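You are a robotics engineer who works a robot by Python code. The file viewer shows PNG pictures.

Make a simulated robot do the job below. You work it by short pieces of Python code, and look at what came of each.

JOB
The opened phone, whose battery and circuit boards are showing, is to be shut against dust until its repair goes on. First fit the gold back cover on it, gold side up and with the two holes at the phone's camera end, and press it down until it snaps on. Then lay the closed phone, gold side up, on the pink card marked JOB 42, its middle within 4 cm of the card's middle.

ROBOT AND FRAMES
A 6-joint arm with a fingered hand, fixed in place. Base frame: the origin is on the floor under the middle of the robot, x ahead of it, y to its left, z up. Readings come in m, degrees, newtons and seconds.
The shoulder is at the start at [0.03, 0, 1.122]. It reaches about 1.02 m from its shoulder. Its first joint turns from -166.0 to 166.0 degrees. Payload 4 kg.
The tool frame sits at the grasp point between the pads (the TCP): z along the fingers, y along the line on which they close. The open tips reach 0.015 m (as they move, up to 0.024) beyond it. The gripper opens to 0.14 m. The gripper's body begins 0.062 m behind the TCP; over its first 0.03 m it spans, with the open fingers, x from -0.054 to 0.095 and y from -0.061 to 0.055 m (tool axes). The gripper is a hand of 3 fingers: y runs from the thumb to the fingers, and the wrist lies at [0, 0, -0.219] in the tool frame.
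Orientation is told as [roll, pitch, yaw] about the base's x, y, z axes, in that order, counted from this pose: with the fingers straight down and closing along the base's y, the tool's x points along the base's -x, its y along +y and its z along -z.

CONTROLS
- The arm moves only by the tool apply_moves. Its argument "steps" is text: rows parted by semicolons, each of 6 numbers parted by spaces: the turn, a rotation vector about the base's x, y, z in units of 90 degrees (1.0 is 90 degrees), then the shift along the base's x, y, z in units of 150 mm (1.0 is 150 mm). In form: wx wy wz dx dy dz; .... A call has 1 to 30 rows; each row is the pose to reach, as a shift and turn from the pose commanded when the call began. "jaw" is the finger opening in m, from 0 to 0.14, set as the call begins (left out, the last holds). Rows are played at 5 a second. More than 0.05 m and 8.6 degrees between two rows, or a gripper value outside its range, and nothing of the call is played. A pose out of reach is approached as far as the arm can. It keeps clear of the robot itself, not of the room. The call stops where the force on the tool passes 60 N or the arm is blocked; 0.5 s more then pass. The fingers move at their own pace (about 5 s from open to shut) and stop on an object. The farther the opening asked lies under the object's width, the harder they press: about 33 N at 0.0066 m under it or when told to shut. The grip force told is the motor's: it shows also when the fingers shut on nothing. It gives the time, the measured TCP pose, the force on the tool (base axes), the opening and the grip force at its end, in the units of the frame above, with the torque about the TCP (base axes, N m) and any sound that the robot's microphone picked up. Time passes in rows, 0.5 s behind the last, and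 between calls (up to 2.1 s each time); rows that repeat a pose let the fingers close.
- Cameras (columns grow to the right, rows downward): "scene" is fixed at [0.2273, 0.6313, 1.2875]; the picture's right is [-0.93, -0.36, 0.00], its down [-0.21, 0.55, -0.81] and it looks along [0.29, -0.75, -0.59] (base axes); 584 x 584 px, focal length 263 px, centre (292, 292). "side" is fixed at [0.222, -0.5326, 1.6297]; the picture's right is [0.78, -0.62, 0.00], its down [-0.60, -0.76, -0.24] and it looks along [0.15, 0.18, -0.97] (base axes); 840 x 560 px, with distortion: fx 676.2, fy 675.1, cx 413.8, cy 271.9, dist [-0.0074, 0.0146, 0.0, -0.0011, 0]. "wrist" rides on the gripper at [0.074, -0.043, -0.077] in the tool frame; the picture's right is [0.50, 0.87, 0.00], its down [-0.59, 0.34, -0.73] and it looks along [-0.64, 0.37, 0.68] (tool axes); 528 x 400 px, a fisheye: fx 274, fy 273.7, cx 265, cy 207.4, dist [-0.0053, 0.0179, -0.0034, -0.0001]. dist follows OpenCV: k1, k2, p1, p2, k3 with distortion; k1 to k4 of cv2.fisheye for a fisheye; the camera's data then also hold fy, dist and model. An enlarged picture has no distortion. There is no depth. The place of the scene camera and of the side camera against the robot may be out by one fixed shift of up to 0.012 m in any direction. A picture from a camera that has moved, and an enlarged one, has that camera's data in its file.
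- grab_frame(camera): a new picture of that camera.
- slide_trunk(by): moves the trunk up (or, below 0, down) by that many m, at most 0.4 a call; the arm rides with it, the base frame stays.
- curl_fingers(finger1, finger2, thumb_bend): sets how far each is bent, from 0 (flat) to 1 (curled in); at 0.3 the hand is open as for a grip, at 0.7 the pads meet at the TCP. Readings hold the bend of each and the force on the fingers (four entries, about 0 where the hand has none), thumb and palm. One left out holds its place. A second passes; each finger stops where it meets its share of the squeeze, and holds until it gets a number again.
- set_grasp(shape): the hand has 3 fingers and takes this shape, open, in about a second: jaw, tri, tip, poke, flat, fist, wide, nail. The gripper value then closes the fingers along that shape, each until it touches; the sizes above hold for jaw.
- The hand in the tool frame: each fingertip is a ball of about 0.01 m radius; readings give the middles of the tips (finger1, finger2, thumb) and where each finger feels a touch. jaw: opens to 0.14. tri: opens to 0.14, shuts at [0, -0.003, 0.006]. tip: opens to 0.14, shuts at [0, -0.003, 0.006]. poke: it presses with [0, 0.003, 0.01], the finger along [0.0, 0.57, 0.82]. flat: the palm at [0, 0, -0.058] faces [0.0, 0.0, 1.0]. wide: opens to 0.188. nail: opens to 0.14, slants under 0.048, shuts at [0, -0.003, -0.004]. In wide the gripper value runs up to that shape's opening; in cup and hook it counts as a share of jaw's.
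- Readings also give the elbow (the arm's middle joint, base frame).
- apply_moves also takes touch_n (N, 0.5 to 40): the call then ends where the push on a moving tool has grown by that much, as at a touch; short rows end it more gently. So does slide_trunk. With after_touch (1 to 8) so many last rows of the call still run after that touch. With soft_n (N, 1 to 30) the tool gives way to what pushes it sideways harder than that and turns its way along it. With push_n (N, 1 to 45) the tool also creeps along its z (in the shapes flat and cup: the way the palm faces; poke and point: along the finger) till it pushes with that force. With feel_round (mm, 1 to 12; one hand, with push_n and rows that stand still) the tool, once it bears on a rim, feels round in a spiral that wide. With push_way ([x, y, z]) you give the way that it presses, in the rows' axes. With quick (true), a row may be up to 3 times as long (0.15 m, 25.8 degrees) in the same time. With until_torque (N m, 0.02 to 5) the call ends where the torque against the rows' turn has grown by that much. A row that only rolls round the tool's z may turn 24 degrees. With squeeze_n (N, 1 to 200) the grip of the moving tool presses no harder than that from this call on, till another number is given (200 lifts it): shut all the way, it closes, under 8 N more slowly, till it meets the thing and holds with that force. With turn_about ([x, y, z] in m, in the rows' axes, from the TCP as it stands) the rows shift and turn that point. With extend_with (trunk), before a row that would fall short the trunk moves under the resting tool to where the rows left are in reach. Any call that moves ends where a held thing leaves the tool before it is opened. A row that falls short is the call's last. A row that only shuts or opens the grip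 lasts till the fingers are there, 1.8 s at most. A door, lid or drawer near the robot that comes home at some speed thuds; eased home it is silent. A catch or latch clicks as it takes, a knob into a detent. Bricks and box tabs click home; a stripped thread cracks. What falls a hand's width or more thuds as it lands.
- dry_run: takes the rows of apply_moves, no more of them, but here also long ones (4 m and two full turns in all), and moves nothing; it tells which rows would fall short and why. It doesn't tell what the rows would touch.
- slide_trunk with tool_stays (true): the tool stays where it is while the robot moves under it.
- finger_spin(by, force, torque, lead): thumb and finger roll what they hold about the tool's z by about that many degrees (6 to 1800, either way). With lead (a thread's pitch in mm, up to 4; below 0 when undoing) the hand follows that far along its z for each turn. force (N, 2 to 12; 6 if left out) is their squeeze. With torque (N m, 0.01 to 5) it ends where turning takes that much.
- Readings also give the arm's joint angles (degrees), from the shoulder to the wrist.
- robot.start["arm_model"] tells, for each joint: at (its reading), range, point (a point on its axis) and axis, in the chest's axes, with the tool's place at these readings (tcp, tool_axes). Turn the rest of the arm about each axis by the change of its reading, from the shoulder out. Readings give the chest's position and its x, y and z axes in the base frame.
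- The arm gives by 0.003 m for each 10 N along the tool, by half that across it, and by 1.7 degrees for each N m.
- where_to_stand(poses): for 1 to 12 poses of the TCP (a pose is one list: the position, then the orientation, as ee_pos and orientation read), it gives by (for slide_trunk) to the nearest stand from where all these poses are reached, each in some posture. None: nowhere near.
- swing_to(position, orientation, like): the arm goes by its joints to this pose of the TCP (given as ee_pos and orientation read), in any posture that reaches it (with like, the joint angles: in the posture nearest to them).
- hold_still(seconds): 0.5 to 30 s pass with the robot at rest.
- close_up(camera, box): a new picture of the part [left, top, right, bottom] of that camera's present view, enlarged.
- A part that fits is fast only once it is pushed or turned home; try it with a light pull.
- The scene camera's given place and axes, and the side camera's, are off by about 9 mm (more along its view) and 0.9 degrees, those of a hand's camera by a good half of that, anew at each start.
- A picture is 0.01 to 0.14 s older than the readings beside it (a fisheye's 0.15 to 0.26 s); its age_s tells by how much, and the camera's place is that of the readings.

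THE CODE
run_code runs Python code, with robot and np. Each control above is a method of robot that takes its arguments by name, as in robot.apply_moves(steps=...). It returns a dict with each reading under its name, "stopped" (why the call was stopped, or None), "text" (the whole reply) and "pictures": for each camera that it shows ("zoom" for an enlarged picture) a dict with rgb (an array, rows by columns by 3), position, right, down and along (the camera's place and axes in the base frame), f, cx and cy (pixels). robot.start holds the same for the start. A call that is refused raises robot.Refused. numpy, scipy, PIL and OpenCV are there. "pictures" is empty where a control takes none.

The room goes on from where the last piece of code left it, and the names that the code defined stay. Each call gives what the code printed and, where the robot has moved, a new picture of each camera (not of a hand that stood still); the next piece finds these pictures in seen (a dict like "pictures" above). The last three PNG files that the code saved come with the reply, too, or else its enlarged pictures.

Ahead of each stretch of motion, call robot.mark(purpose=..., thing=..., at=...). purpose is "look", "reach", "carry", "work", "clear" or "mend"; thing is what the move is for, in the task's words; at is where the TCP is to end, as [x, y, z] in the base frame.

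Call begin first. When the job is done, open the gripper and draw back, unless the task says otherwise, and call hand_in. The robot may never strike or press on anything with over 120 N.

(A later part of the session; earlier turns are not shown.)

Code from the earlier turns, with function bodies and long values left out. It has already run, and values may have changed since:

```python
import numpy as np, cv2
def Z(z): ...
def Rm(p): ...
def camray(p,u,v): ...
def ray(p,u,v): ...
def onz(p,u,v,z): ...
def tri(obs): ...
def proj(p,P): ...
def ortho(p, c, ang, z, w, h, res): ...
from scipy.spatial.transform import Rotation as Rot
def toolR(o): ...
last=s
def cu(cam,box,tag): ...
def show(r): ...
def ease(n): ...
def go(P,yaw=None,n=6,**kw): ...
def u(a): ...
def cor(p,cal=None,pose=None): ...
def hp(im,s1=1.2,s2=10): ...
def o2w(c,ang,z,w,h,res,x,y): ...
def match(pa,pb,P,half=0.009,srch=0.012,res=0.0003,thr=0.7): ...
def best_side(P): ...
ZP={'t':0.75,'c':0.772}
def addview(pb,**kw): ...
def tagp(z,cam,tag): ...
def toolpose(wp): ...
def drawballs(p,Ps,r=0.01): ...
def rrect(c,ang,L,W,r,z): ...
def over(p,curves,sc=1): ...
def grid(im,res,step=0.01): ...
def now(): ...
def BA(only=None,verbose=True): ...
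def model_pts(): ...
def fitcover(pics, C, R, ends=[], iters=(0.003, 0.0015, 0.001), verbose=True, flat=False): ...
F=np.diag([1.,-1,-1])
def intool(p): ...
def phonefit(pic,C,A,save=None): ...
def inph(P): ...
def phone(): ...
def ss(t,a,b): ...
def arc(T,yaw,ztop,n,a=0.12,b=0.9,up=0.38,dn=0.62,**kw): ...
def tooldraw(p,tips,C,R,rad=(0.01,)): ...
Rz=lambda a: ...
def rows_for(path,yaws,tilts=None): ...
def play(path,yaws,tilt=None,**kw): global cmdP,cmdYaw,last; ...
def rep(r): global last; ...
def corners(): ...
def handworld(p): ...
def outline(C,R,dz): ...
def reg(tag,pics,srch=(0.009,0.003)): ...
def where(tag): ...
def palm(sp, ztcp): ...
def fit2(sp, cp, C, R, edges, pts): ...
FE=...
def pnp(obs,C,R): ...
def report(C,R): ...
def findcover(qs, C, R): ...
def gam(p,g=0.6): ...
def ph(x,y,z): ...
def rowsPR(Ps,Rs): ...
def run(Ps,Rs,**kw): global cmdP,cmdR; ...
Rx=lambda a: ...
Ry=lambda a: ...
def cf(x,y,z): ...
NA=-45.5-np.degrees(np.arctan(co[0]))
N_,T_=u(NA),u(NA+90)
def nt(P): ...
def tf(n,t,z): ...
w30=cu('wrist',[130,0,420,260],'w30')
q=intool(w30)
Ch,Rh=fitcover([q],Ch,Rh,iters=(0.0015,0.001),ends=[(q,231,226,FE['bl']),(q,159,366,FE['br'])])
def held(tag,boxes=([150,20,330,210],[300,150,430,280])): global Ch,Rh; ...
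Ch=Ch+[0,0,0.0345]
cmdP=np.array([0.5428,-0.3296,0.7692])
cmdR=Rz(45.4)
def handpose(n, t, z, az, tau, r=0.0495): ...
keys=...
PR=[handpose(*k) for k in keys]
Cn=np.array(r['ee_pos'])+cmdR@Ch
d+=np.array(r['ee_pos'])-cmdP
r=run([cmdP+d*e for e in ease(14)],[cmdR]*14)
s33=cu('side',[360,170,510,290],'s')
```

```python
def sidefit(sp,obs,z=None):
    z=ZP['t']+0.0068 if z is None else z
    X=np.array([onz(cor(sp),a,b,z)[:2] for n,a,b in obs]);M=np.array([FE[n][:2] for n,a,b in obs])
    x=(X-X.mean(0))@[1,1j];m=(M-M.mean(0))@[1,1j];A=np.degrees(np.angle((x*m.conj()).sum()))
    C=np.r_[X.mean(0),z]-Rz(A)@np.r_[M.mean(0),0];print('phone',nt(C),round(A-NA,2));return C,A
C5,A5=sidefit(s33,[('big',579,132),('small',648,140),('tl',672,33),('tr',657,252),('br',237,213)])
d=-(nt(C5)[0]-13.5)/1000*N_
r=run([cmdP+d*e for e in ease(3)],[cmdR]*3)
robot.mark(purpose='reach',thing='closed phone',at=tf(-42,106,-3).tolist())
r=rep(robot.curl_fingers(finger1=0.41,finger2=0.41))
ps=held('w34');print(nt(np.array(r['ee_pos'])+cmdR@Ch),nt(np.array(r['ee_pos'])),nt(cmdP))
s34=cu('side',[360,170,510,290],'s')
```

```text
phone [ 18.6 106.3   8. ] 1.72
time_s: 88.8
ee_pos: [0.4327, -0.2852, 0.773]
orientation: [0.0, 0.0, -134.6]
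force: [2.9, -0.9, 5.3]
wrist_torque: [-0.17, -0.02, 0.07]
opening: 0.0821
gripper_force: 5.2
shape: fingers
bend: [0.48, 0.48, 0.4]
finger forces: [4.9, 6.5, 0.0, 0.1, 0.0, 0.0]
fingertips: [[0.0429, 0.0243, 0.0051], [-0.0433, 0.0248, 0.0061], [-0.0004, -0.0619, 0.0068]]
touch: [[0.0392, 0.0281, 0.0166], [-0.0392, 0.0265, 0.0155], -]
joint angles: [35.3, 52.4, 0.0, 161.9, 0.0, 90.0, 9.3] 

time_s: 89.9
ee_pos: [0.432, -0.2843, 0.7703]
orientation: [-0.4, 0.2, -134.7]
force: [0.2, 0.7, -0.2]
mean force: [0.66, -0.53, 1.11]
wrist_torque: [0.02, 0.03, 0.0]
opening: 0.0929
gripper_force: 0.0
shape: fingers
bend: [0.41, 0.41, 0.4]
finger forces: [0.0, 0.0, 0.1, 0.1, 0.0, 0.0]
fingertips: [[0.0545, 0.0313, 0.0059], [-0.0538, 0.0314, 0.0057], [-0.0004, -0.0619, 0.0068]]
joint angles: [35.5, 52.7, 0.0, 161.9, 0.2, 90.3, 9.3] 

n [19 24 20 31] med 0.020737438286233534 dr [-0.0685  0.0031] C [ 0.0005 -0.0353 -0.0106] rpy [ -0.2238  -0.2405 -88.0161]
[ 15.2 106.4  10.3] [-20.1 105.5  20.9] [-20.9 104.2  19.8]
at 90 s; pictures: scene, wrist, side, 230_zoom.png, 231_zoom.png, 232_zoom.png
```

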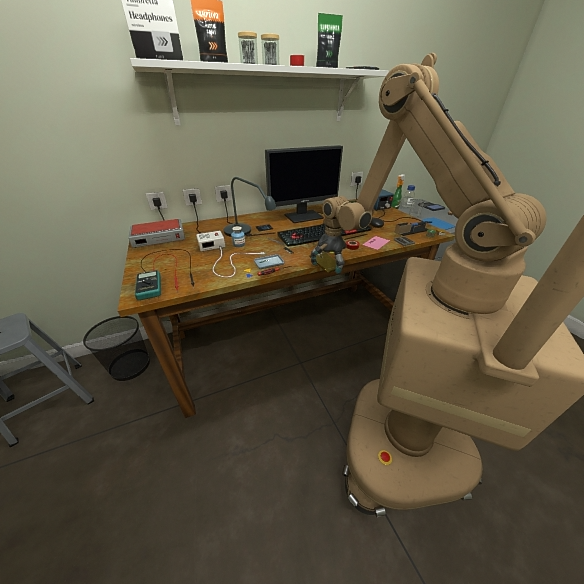

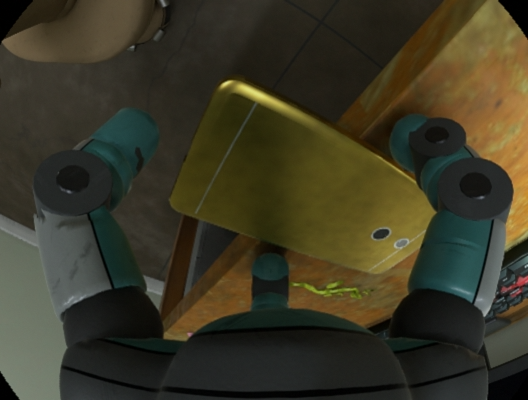

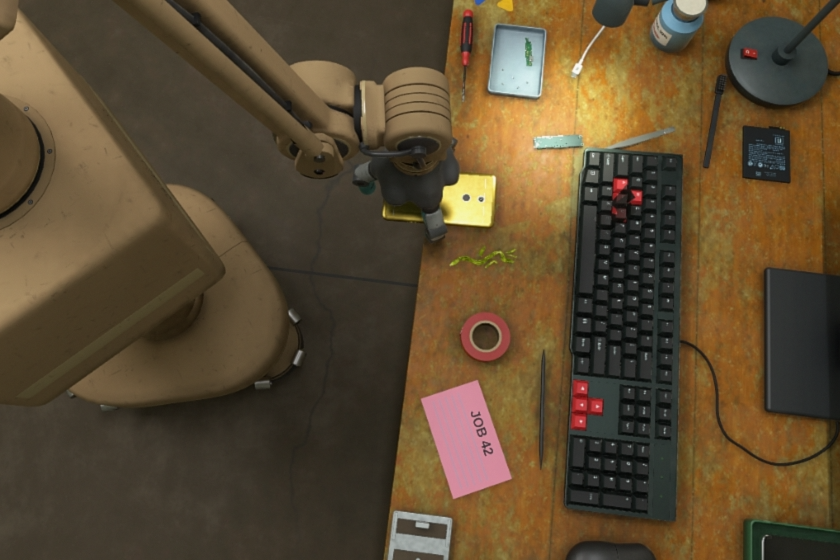

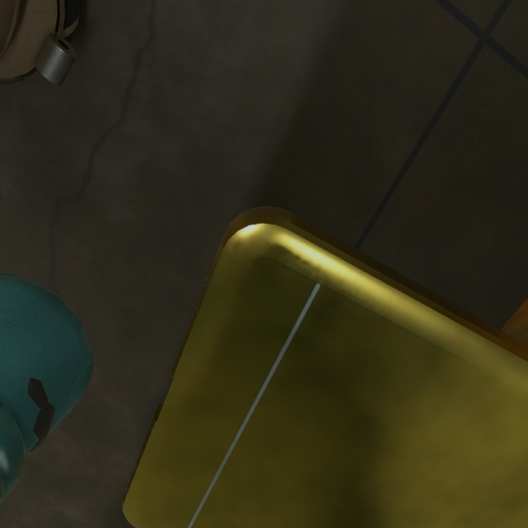

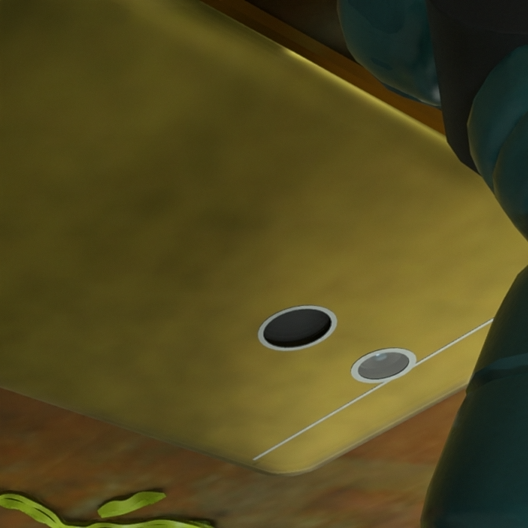

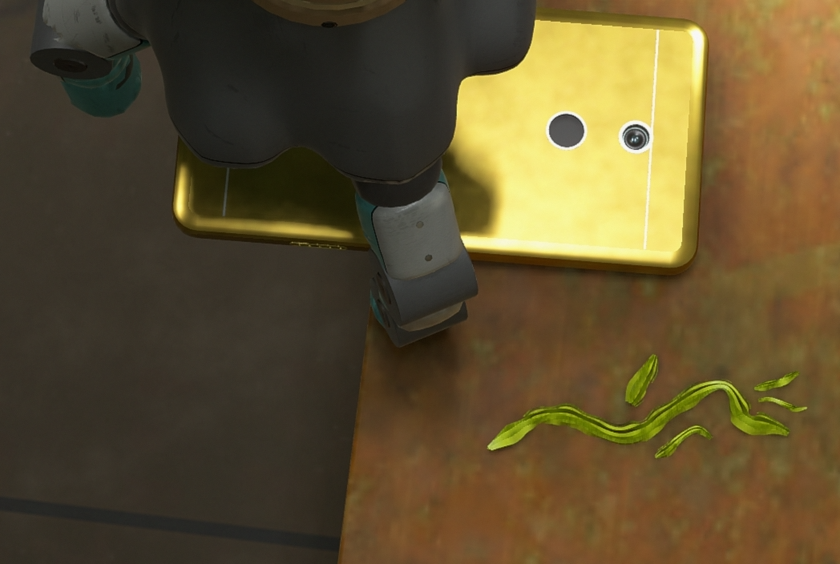

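```python
C5,A5=sidefit(s34,[('big',566,131),('small',635,137),('tl',658,30),('tr',645,249),('br',224,215)])
d=-0.025*N_
r=run([cmdP+d*e for e in ease(6)],[cmdR]*6,jaw=0.097)
Ch=Ch+[0,-0.025,0];ps=held('w35',([190,20,360,220],[300,150,430,290]));print(nt(np.array(r['ee_pos'])),nt(now()[0]))
off=(Ch+Rh@[-0.03,0,0])[0];print('side offset',off)
if abs(off)<0.002 and nt(np.array(r['ee_pos']))[0]<-43.5:
    r=rep(robot.slide_trunk(by=-0.0228,touch_n=2.5));cmdP[2]-=0.0228
    Ch=Ch+[0,0,0.0228];ps=held('w36',([190,40,370,260],[300,170,430,320]));print(nt(np.array(r['ee_pos'])),nt(now()[0]))
c36=cu('scene',[305,230,355,280],'c')
```

```text
phone [ 14.8 106.    8. ] 2.38
time_s: 91.4
ee_pos: [0.4151, -0.2677, 0.7706]
orientation: [-0.3, 0.3, -134.7]
force: [0.2, 0.1, 0.1]
wrist_torque: [-0.02, 0.03, 0.01]
opening: 0.0973
gripper_force: 0.0
shape: jaw
bend: [0.42, 0.42, 0.42]
finger forces: [0.0, 0.1, 0.1, 0.1, 0.0, 0.1]
fingertips: [[0.0512, 0.0286, 0.0041], [-0.0515, 0.0292, 0.0062], [0.0002, -0.0588, 0.006]]
joint angles: [34.8, 51.5, 0.0, 165.5, 0.2, 90.3, 9.9] 

n [ 7 24 12 28] med 0.010486255448382012 dr [-0.0031  0.0112] C [-0.0006 -0.0589 -0.0099] rpy [ -0.1153  -0.1568 -87.9707]
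[-43.7 105.2  21.2] [-46.6 106.1  19.6]
side offset -0.0016168209039532258
time_s: 93.4
ee_pos: [0.4156, -0.2663, 0.7475]
orientation: [-0.3, 0.3, -134.7]
force: [0.1, -0.2, 0.1]
wrist_torque: [-0.01, -0.02, 0.01]
opening: 0.0973
gripper_force: 0.1
shape: jaw
bend: [0.42, 0.42, 0.42]
finger forces: [0.0, 0.0, 0.0, 0.2, 0.0, 0.1]
fingertips: [[0.0512, 0.0286, 0.0041], [-0.0515, 0.0292, 0.0062], [0.0002, -0.0588, 0.006]]
joint angles: [34.8, 51.8, 0.0, 165.6, 0.2, 90.3, 9.9] 

Traceback (most recent call last):
  File "code55", line 10, in held
    Ch,Rh=findcover([intool(p) for p in ps],Ch,Rh);return ps
          ~~~~~~~~~^^^^^^^^^^^^^^^^^^^^^^^^^^^^^^^
  File "code38", line 20, in findcover
    return fitcover(qs,C+best.x[:3],R@Rot.from_rotvec(best.x[3:]).as_matrix(),iters=(0.0015,0.001,0.001))
  File "code16", line 41, in fitcover
    so=least_squares(f,np.zeros(8),loss='soft_l1',x_scale=0.001);C=C+so.x[:3];R=R@Rot.from_rotvec(so.x[3:6]).as_matrix()
  File "code16", line 38, in f
    R2=R@Rot.from_rotvec(x[3:6]).as_matrix();o=(O-C-x[:3])@R2;d=Dd@R2;X=o-d*(o[:,2]/d[:,2])[:,None]
                                                ~^~
ValueError: operands could not be broadcast together with shapes (0,) (3,)
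at 93 s; pictures: scene, wrist, side, 236_zoom.png, 239_zoom.png, 240_zoom.png
```

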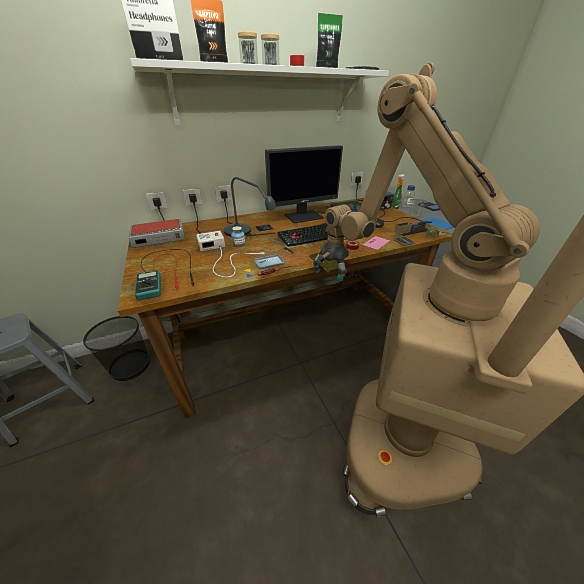

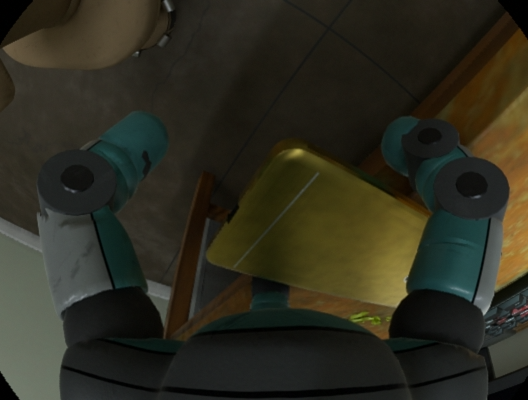

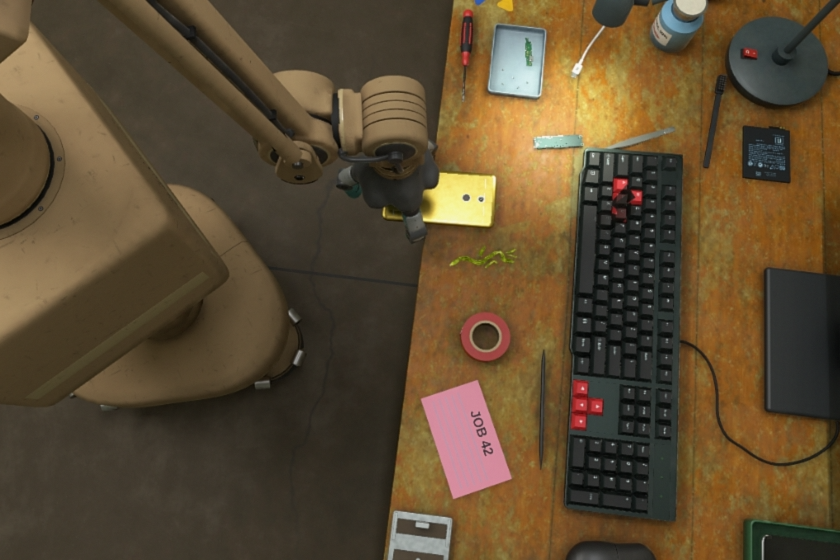

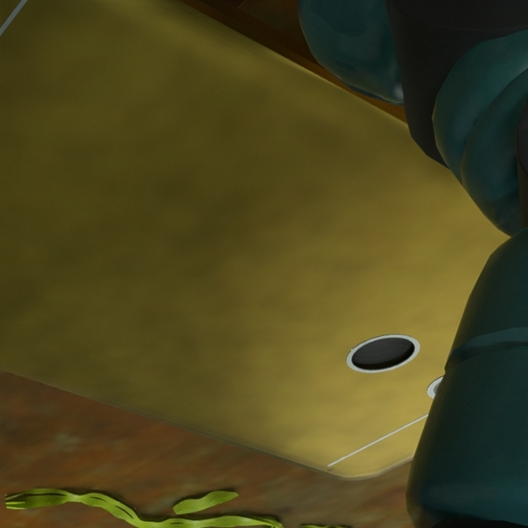

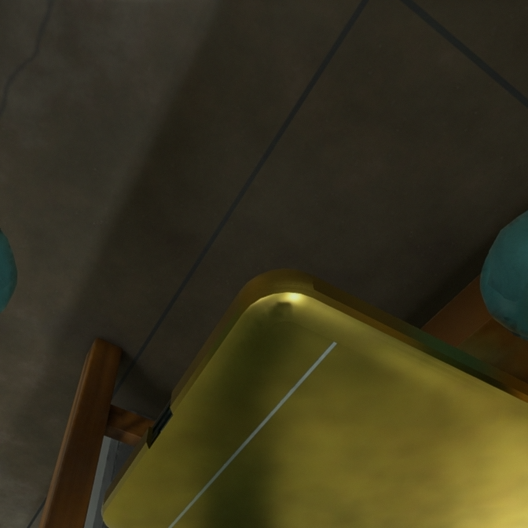

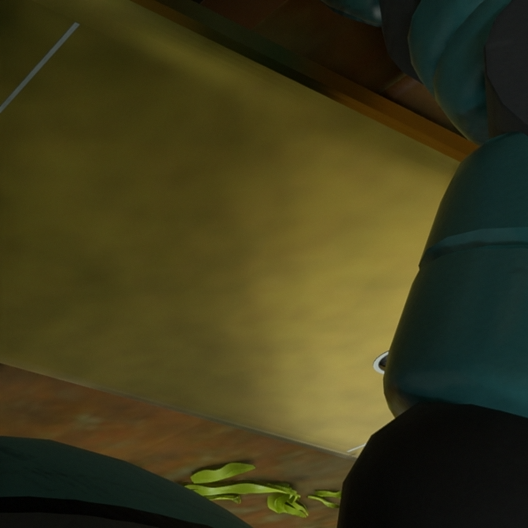

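```python
r=rep(robot.curl_fingers(finger1=0.497,finger2=0.49))
w37=cu('wrist',[190,100,430,320],'w37');c37=cu('scene',[310,240,350,280],'c');s37=cu('side',[360,170,510,290],'s')
```

```text
time_s: 94.6
ee_pos: [0.4157, -0.2663, 0.7471]
orientation: [-0.4, 0.2, -134.6]
force: [0.3, -0.1, -0.2]
mean force: [0.26, -0.33, 0.05]
wrist_torque: [0.01, 0.02, 0.0]
opening: 0.0769
gripper_force: 4.9
shape: fingers
bend: [0.49, 0.5, 0.42]
finger forces: [4.8, 5.1, 0.1, 0.1, 0.1, 0.1]
fingertips: [[0.0414, 0.0235, 0.0056], [-0.0396, 0.0223, 0.005], [0.0002, -0.0588, 0.006]]
touch: [[0.039, 0.0278, -0.0056], [-0.0366, 0.0247, -0.0051], -]
joint angles: [34.9, 51.8, 0.0, 165.6, 0.3, 90.3, 9.9]
at 95 s; pictures: scene, wrist, side, 243_zoom.png, 244_zoom.png, 245_zoom.png
```

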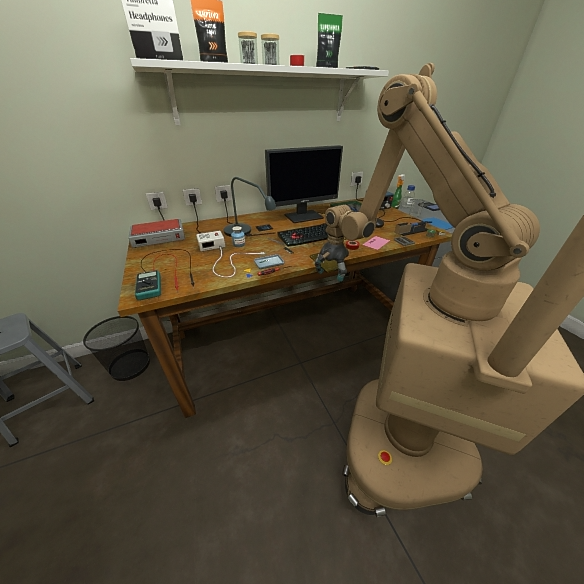

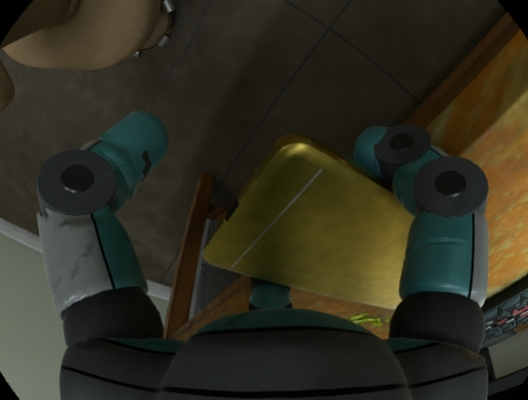

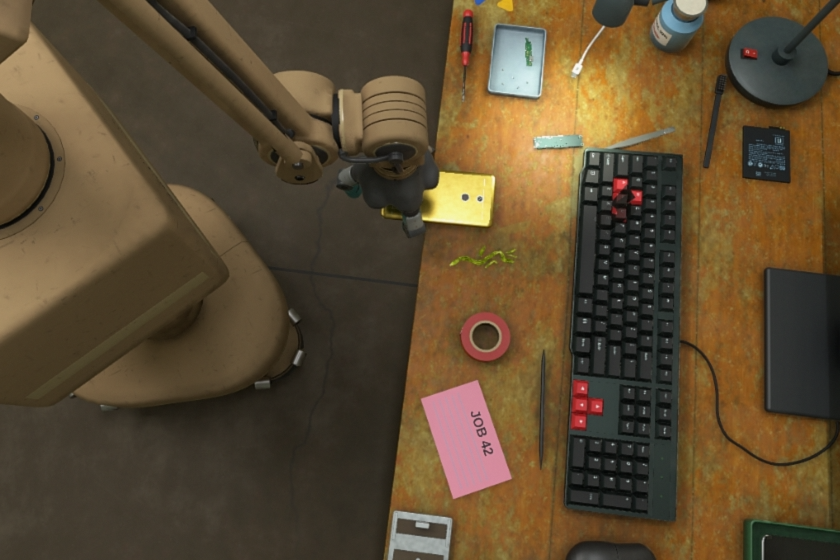

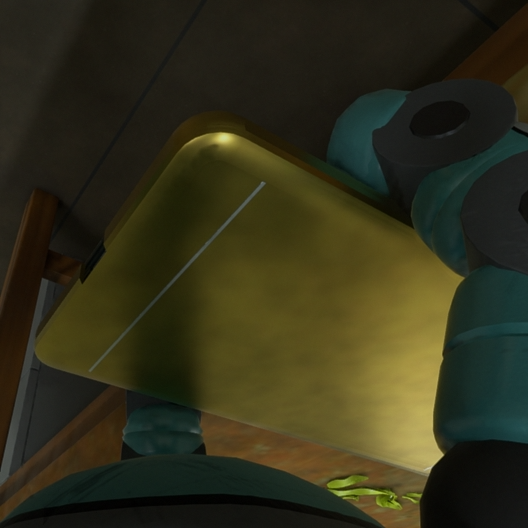

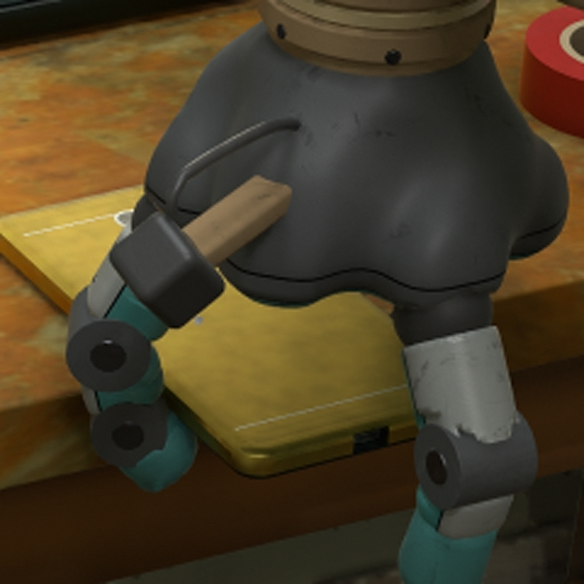

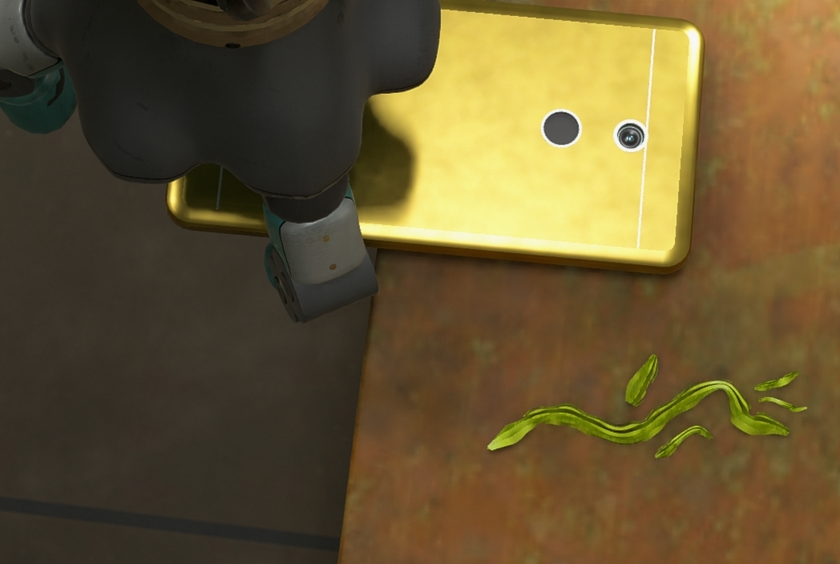

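```python
C5,A5=sidefit(s37,[('big',561,129),('small',630,135),('tl',654,29),('tr',639,248),('br',218,209)])
bm=np.array([0,-0.023,-0.0055]);B0=nt(cmdP+cmdR@bm);print('balls',B0,nt(np.array(r['ee_pos'])+cmdR@bm))
az0=45.4-90-NA;z0=B0[2]
def hp2(n,t,z,az,tau):
    R=Rz(NA+90+az)@Rx(tau);return tf(n,t,z)-R@bm,R
DZ=z0+9.5   # commanded height minus true height of the balls over the desk
print('DZ',DZ)
PR=[hp2(B0[0]+1.0*e,B0[1],z0+(17+9.5)*e,az0,0) for e in ease(8)]
robot.mark(purpose='carry',thing='closed phone',at=tf(83,-165,35).tolist())
r=run(*zip(*PR))
piv=np.array([B0[0]+111,B0[1]+1]);PR2=[]
for e in ease(22):
    az=az0+(-66-az0)*e;L=110+5*e**1.5;tau=57*e**1.5
    PR2.append(hp2(piv[0]-L*np.cos(np.radians(az)),piv[1]-L*np.sin(np.radians(az)),DZ+17-2.5*ss(e,0.7,1),az,tau))
print(max(np.degrees(Rot.from_matrix(a[1]@b[1].T).magnitude()) for a,b in zip(PR2,PR2[1:])))
print(robot.dry_run(steps=rowsPR(*zip(*PR2)))['text'])
w38=cu('wrist',[190,100,430,320],'w38');c38=cu('scene',[305,228,355,278],'c');s38=cu('side',[360,170,510,290],'s')
```

```text
phone [ 13.3 106.9   8. ] 1.74
balls [-22.9 104.4  -8.5] [-21.3 106.9  -7.8]
DZ 1.0
time_s: 96.7
ee_pos: [0.4147, -0.2676, 0.7742]
orientation: [-0.4, 0.2, -134.6]
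force: [-0.2, -1.6, -1.2]
wrist_torque: [0.02, 0.03, -0.02]
opening: 0.0751
gripper_force: 4.9
shape: fingers
bend: [0.5, 0.49, 0.42]
finger forces: [4.8, 4.8, 0.0, 0.0, 0.0, 0.1]
fingertips: [[0.0392, 0.0225, 0.0059], [-0.0406, 0.0233, 0.0062], [0.0002, -0.0588, 0.006]]
touch: [[0.0377, 0.0281, -0.0044], [-0.0391, 0.028, -0.0062], -]
joint angles: [34.9, 47.4, 0.0, 162.1, 0.2, 90.4, 9.8] 

6.279100836605635
every row is in reach
fingertips at the last pose, as now bent (base frame): [[0.588, -0.267, 0.766], [0.514, -0.238, 0.765], [0.568, -0.212, 0.834]]
at 97 s; pictures: scene, wrist, side, 249_zoom.png, 250_zoom.png, 251_zoom.png
```

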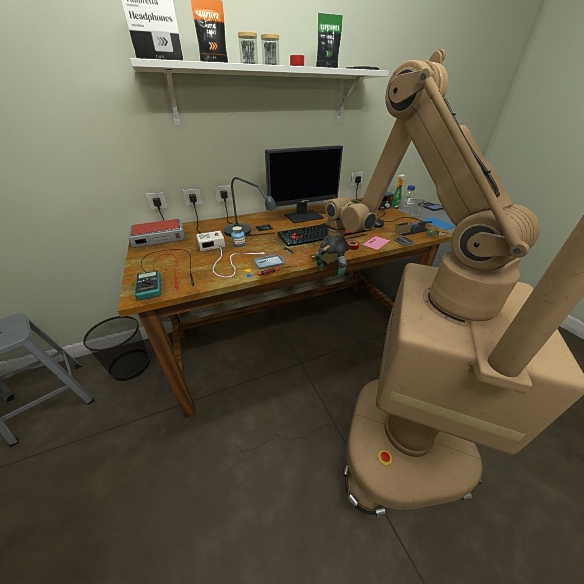

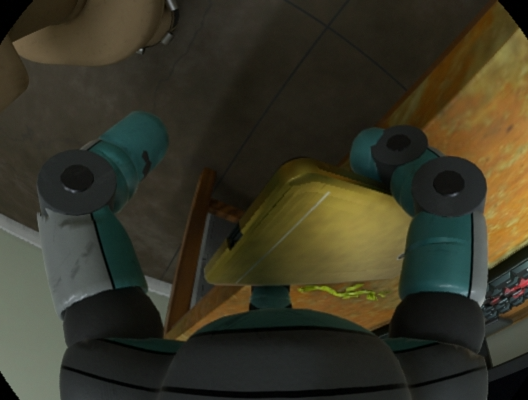

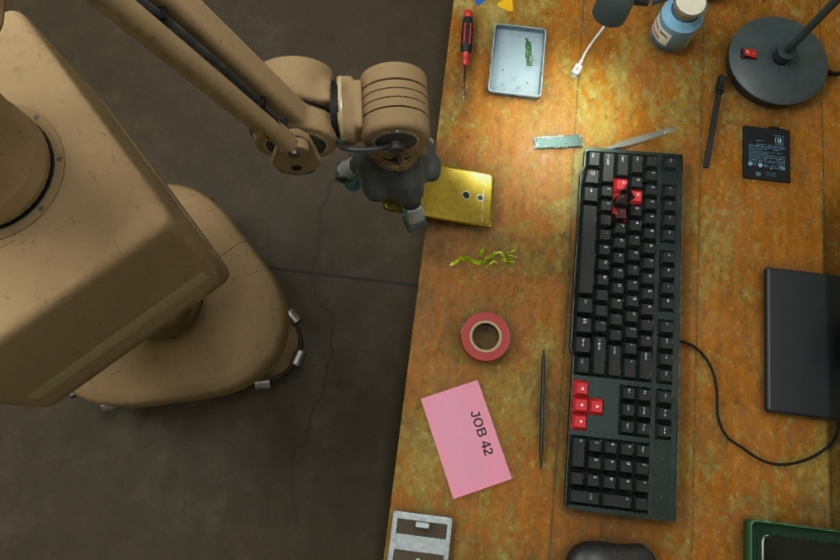

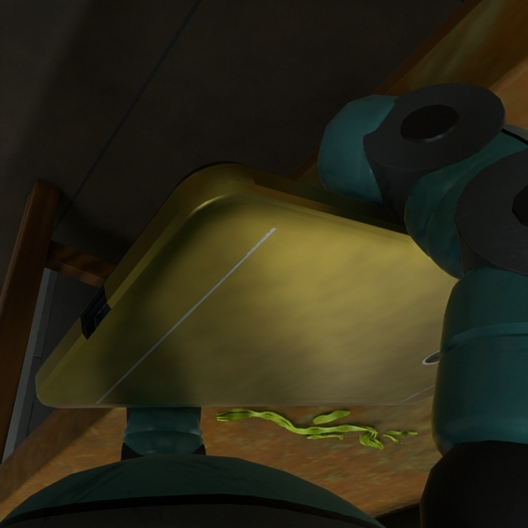

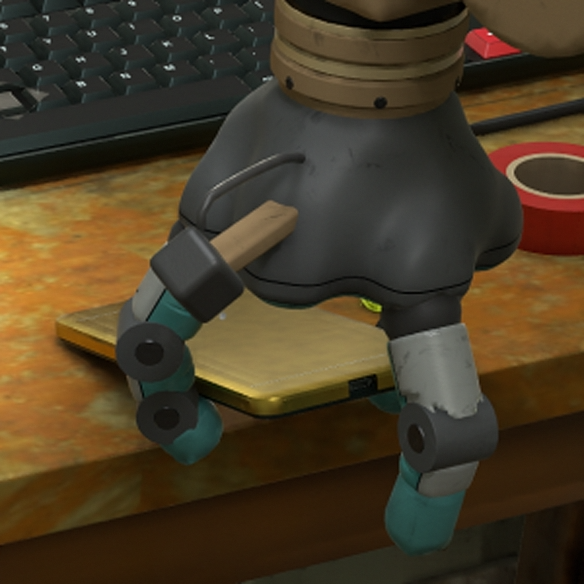

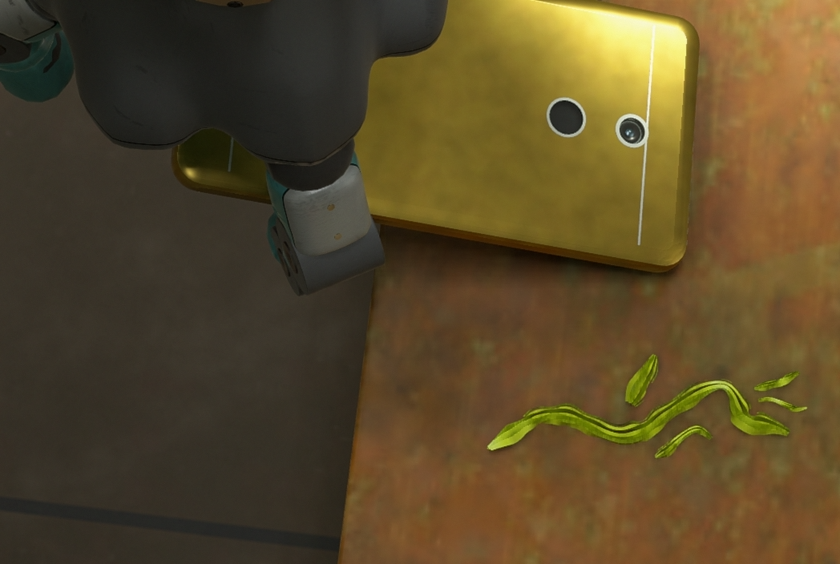

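```python
r=run(*zip(*PR2))
w39=cu('wrist',[130,60,430,330],'w39');c39=cu('scene',[285,222,345,282],'c');s39=cu('side',[380,60,600,260],'s')
```

```text
time_s: 101.2
ee_pos: [0.5547, -0.245, 0.7882]
orientation: [-56.9, 0.1, 159.1]
force: [0.8, -1.4, -0.6]
wrist_torque: [0.02, -0.02, -0.01]
opening: 0.08
gripper_force: 0.1
shape: fingers
bend: [0.47, 0.47, 0.42]
finger forces: [0.1, 0.8, 0.1, 0.0, 0.1, 0.0]
fingertips: [[0.0442, 0.0247, 0.0053], [-0.0426, 0.0247, 0.0056], [0.0002, -0.0588, 0.006]]
touch: [-, [-0.0401, 0.017, 0.0014], -]
joint angles: [42.3, 69.7, 0.0, 147.9, 54.9, 107.7, 77.8]
stopped in row 22: the held thing left the tool; the commanded pose is now the measured one
at 102 s; pictures: scene, wrist, side, 254_zoom.png, 255_zoom.png, 256_zoom.png
```

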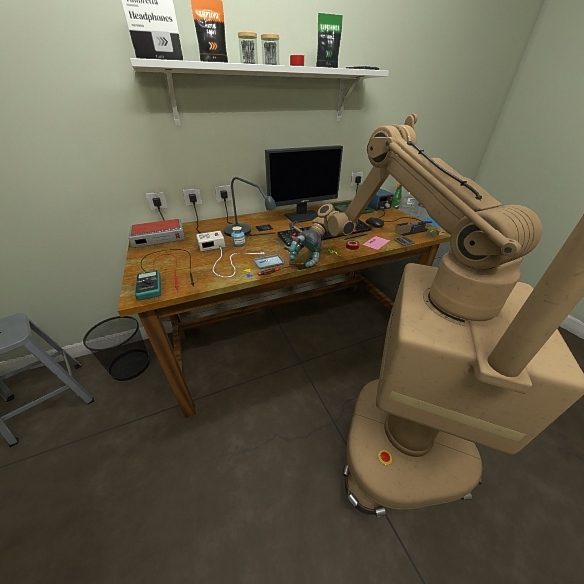

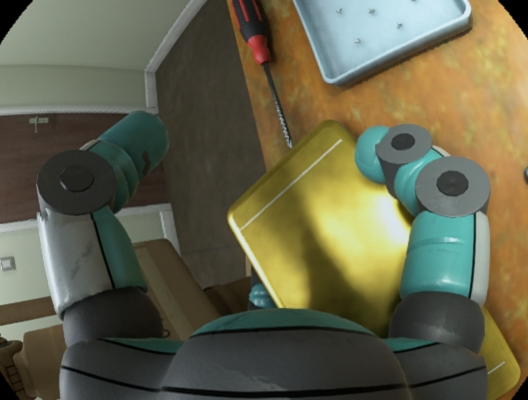

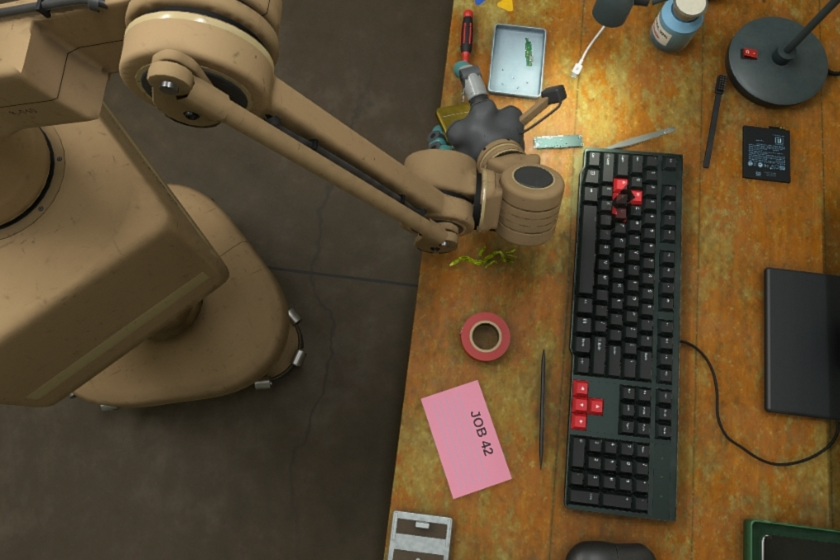

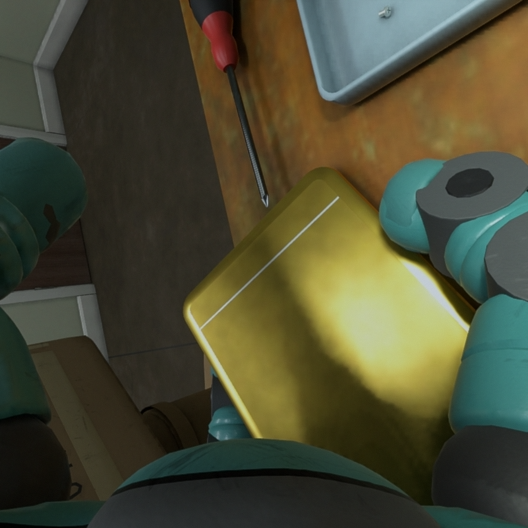

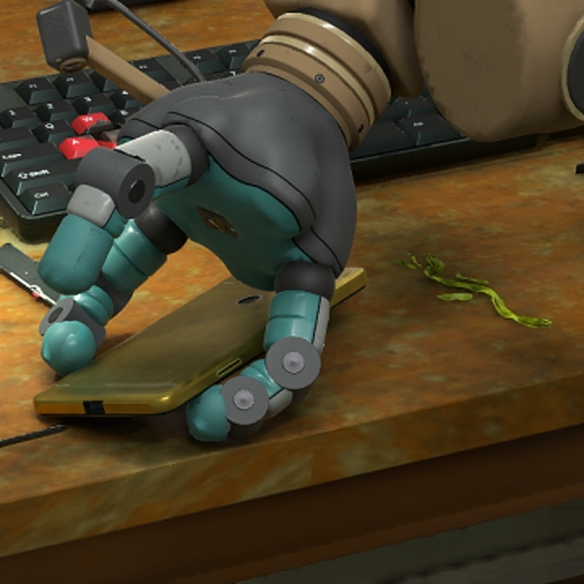

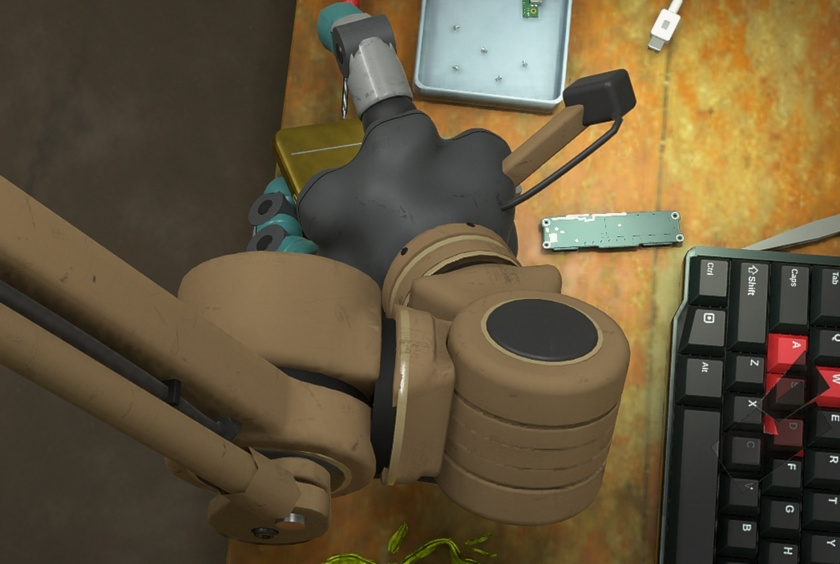

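```python
wf=dict(seen['wrist']);wf['cam']='wrist';wf['tag']='w39'
w39b=cu('wrist',[440,300,527,399],'w39')
q=intool(w39);qf=intool(wf)
Ch,Rh=pnp([(q,'bl',338,197),(q,'br',201,328),(qf,'tl',503,362)],np.array([0,-0.05,0.03]),Rx(-55)@Rz(-90)@Rx(-15))
Ph,Rw=handworld(w39);Cw=Ph+Rw@Ch;Rcw=Rw@Rh
print('phone',nt(Cw),Rot.from_matrix(Rz(-NA)@Rcw).as_euler('xyz',degrees=True))
for sx in (1,-1):
    for sy in (1,-1): print(sx,sy,nt(Cw+Rcw@[0.076*sx,0.0383*sy,-0.0075]))
print([nt(Ph+Rw@F@np.array(t)) for t in r['fingertips']]);print(proj(cor(c39),Cw+Rcw@FE['big']),proj(cor(s39),Cw+Rcw@FE['br']))
print(nt(Ph),nt(cmdP),Rot.from_matrix(Rz(-NA-90)@cmdR).as_euler('xyz',degrees=True))
```

```text
[0. 0. 0. 0. 0. 0.]
phone [ 60.  174.8  20.9] [-18.7711  -1.0611 -60.2683]
1 1 [127.2 125.3   2.8]
1 -1 [64.  89.7 27.5]
-1 1 [ 51.9 257.2   0. ]
-1 -1 [-11.3 221.7  24.7]
[array([ 81.4, 230.6,  15.8]), array([  2. , 195.4,  15.4]), array([ 22.2, 254.9,  85.2])]
[[249.085  302.7978]] [[279.1916 159.6948]]
[ 37.3 220.9  39.3] [ 38.7 220.2  38.8] [ 56.9    -0.1   -65.781]
at 102 s; pictures: 258_zoom.png
```

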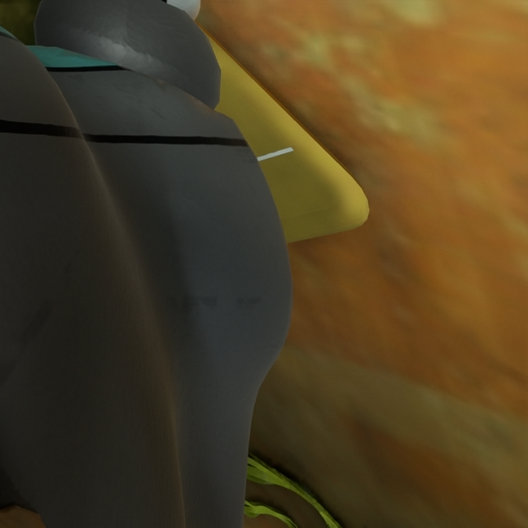

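```python
robot.mark(purpose='mend',thing='closed phone',at=cmdP.tolist())
r=rep(robot.curl_fingers(finger1=0.465,finger2=0.375))
w40=cu('wrist',[130,60,430,330],'w40');c40=cu('scene',[285,222,345,282],'c');s40=cu('side',[380,60,600,260],'s')
```

```text
time_s: 103.5
ee_pos: [0.5543, -0.2449, 0.7885]
orientation: [-56.9, 0.1, 159.1]
force: [0.3, 0.7, 0.1]
mean force: [0.07, -0.02, -0.16]
wrist_torque: [0.0, 0.01, -0.02]
opening: 0.0814
gripper_force: 0.1
shape: fingers
bend: [0.46, 0.36, 0.42]
finger forces: [0.0, 0.1, 0.0, 0.1, 0.0, 0.1]
fingertips: [[0.0455, 0.026, 0.0058], [-0.0612, 0.0353, 0.0049], [0.0002, -0.0588, 0.006]]
joint angles: [42.3, 69.6, 0.0, 147.9, 54.9, 107.7, 77.8]
at 104 s; pictures: scene, wrist, side, 260_zoom.png, 261_zoom.png, 262_zoom.png
```

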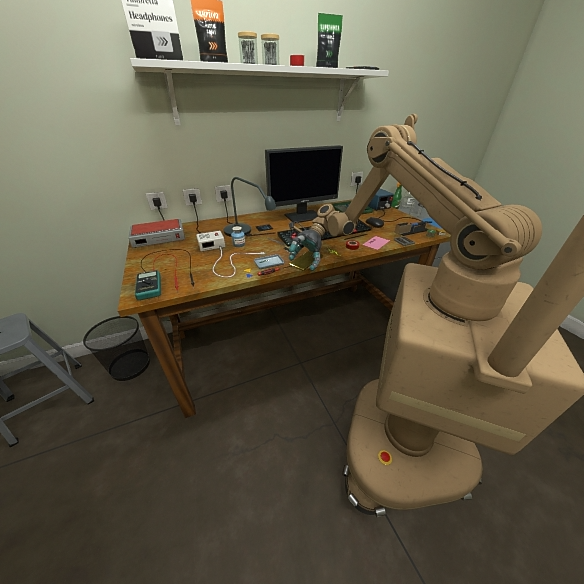

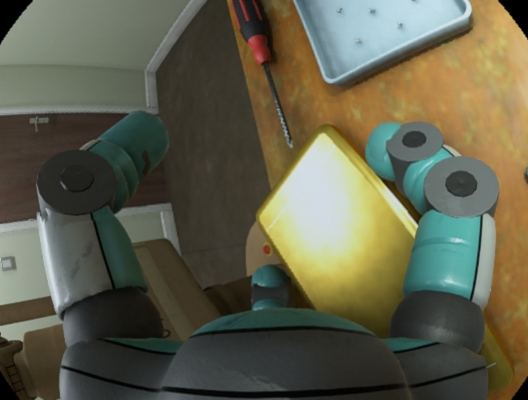

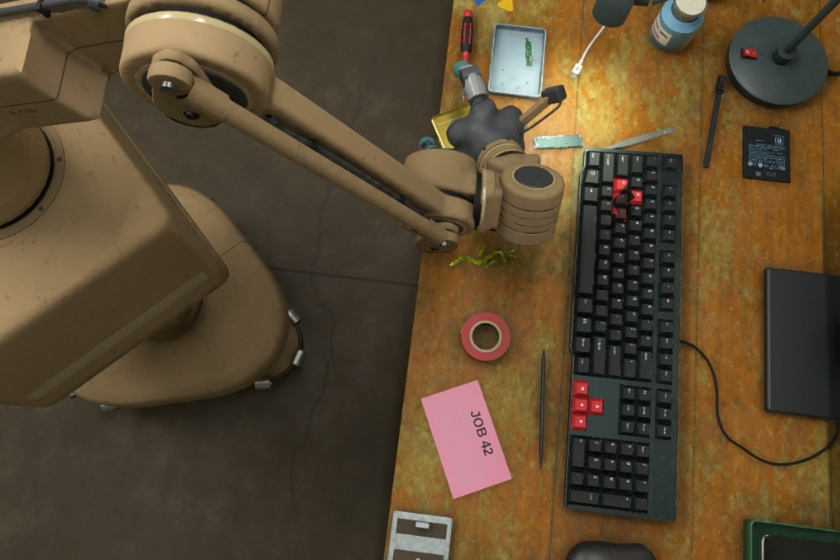

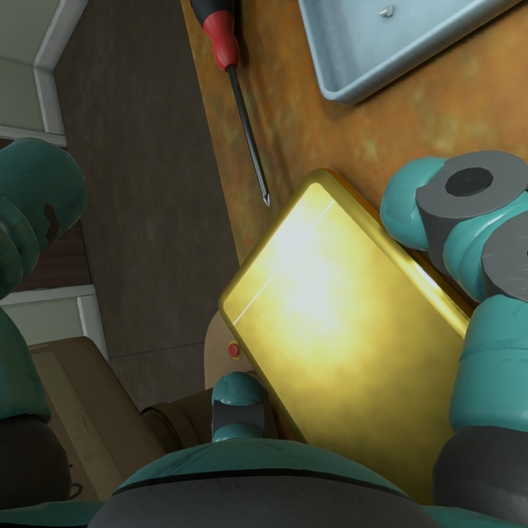

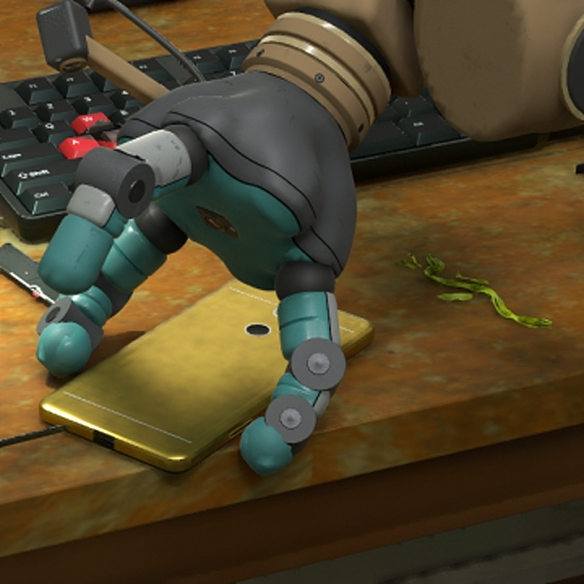

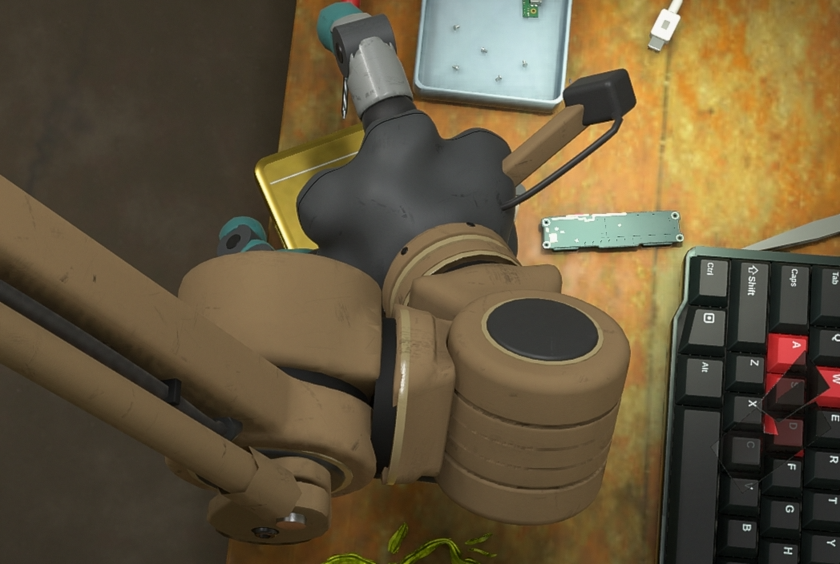

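```python
zc=ZP['t']+0.0068
X={'br':[onz(cor(s40),271,184,zc),onz(cor(w40),233,325,zc),onz(cor(c40),192,442,zc)],'bl':[onz(cor(w40),336,199,zc),onz(cor(c40),67,393,zc)],'big':[onz(cor(c40),258,329,zc)]}
print({k:[nt(p) for p in v] for k,v in X.items()})
Cw,Rcw=pnp([(cor(s40),'br',271,184),(cor(w40),'br',233,325),(cor(w40),'bl',336,199),(cor(c40),'br',192,442),(cor(c40),'bl',67,393),(cor(c40),'big',258,329),(cor(c40),'tl',229,288)],tf(56,172,8),Rz(NA-60))
A6=Rot.from_matrix(Rcw).as_euler('xyz',degrees=True)[2];print(nt(Cw),A6-NA,Rot.from_matrix(Rcw).as_euler('xyz',degrees=True))
bm=np.array([0,-0.0247,-0.0055]);B0=nt(cmdP+cmdR@bm);B1=nt(Cw-0.012*u(A6));B1[2]=17.5
n=17;PR=[]
for t in np.arange(1,n+1)/n:
    h=ss(t,0.08,0.82);b=B0+(B1-B0)*h;b[2]=B0[2]+(27-B0[2])*np.sin(np.pi/2*min(t/0.25,1))+(B1[2]-27)*ss(t,0.7,1)
    PR.append(hp2(*b,-65.8+(A6-NA+65.8)*h,56.9+(7-56.9)*h))
print(robot.dry_run(steps=rowsPR(*zip(*PR)))['text'])
robot.mark(purpose='mend',thing='closed phone',at=PR[-1][0].tolist())
r=run(*zip(*PR),jaw=0.102,squeeze_n=26)
Ch=cmdR.T@(Cw-cmdP);Rh=cmdR.T@Rz(A6)
def state(tag,boxes=([150,20,330,230],[300,150,430,310])):
    ps=held(tag,boxes)
    print('tips in phone frame',[((F@np.array(t)-Ch)@Rh*1000).round(1) for t in last['fingertips']],'nominal mid',((bm-Ch)@Rh*1000).round(1))
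    if 'touch' in last: print('touch',[((F@np.array(t)-Ch)@Rh*1000).round(1) if isinstance(t,list) else None for t in (last['touch'] if isinstance(last['touch'],list) else eval(last['touch'].replace('-,','None,').replace('-]','None]')))])
    R=toolR(last['orientation'])@F;print('phone',nt(np.array(last['ee_pos'])+R@Ch),Rot.from_matrix(Rz(-NA)@R@Rh).as_euler('xyz',degrees=True));return ps
ps=state('w41')
```

```text
{'br': [array([ -0.6, 209.8,   8. ]), array([ -5. , 209.8,   8. ]), array([  1. , 207.6,   8. ])], 'bl': [array([ 56.2, 242.8,   8. ]), array([ 57.9, 239. ,   8. ])], 'big': [array([ 77.2, 139.3,   8. ])]}
[-2.7 -1.3  1.1  1.3  0.6  2.9 -0.4 -0.3 -4.4 -0.6 -0.1  0.3 -0.2 -0.2]
[ 56.6 172.2   9.7] -61.32137868679152 [  -0.7083    0.0478 -106.4404]
every row is in reach
fingertips at the last pose, as now bent (base frame): [[0.579, -0.295, 0.767], [0.475, -0.274, 0.766], [0.56, -0.201, 0.777]]
time_s: 107.0
ee_pos: [0.5426, -0.2578, 0.7755]
orientation: [-6.9, -0.2, 163.7]
force: [0.4, -0.8, -0.3]
wrist_torque: [0.03, -0.02, 0.0]
opening: 0.1033
gripper_force: 0.1
shape: jaw
bend: [0.41, 0.41, 0.4]
finger forces: [0.1, 0.1, 0.1, 0.0, 0.0, 0.0]
fingertips: [[0.0528, 0.0303, 0.0055], [-0.0531, 0.0313, 0.0054], [0.0002, -0.0612, 0.0061]]
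joint angles: [29.2, 54.9, 0.0, 147.2, 6.7, 91.6, 77.2] 

n [18 24 18 33] med 0.015666826904778948 dr [-0.0294  0.006 ] C [ 0.0004 -0.0375 -0.0142] rpy [ -0.0115  -6.7256 -90.093 ]
tips in phone frame [array([-6.2, 52.4,  9.5]), array([ -5. , -53.5,   9.4]), array([-97. ,  -0.3,  19.6])] nominal mid [-11.7  -0.4  10.1]
phone [ 56.6 171.6   7.5] [ -0.2227   0.1741 -61.274 ]
at 107 s; pictures: scene, wrist, side, 266_zoom.png, 267_zoom.png
```

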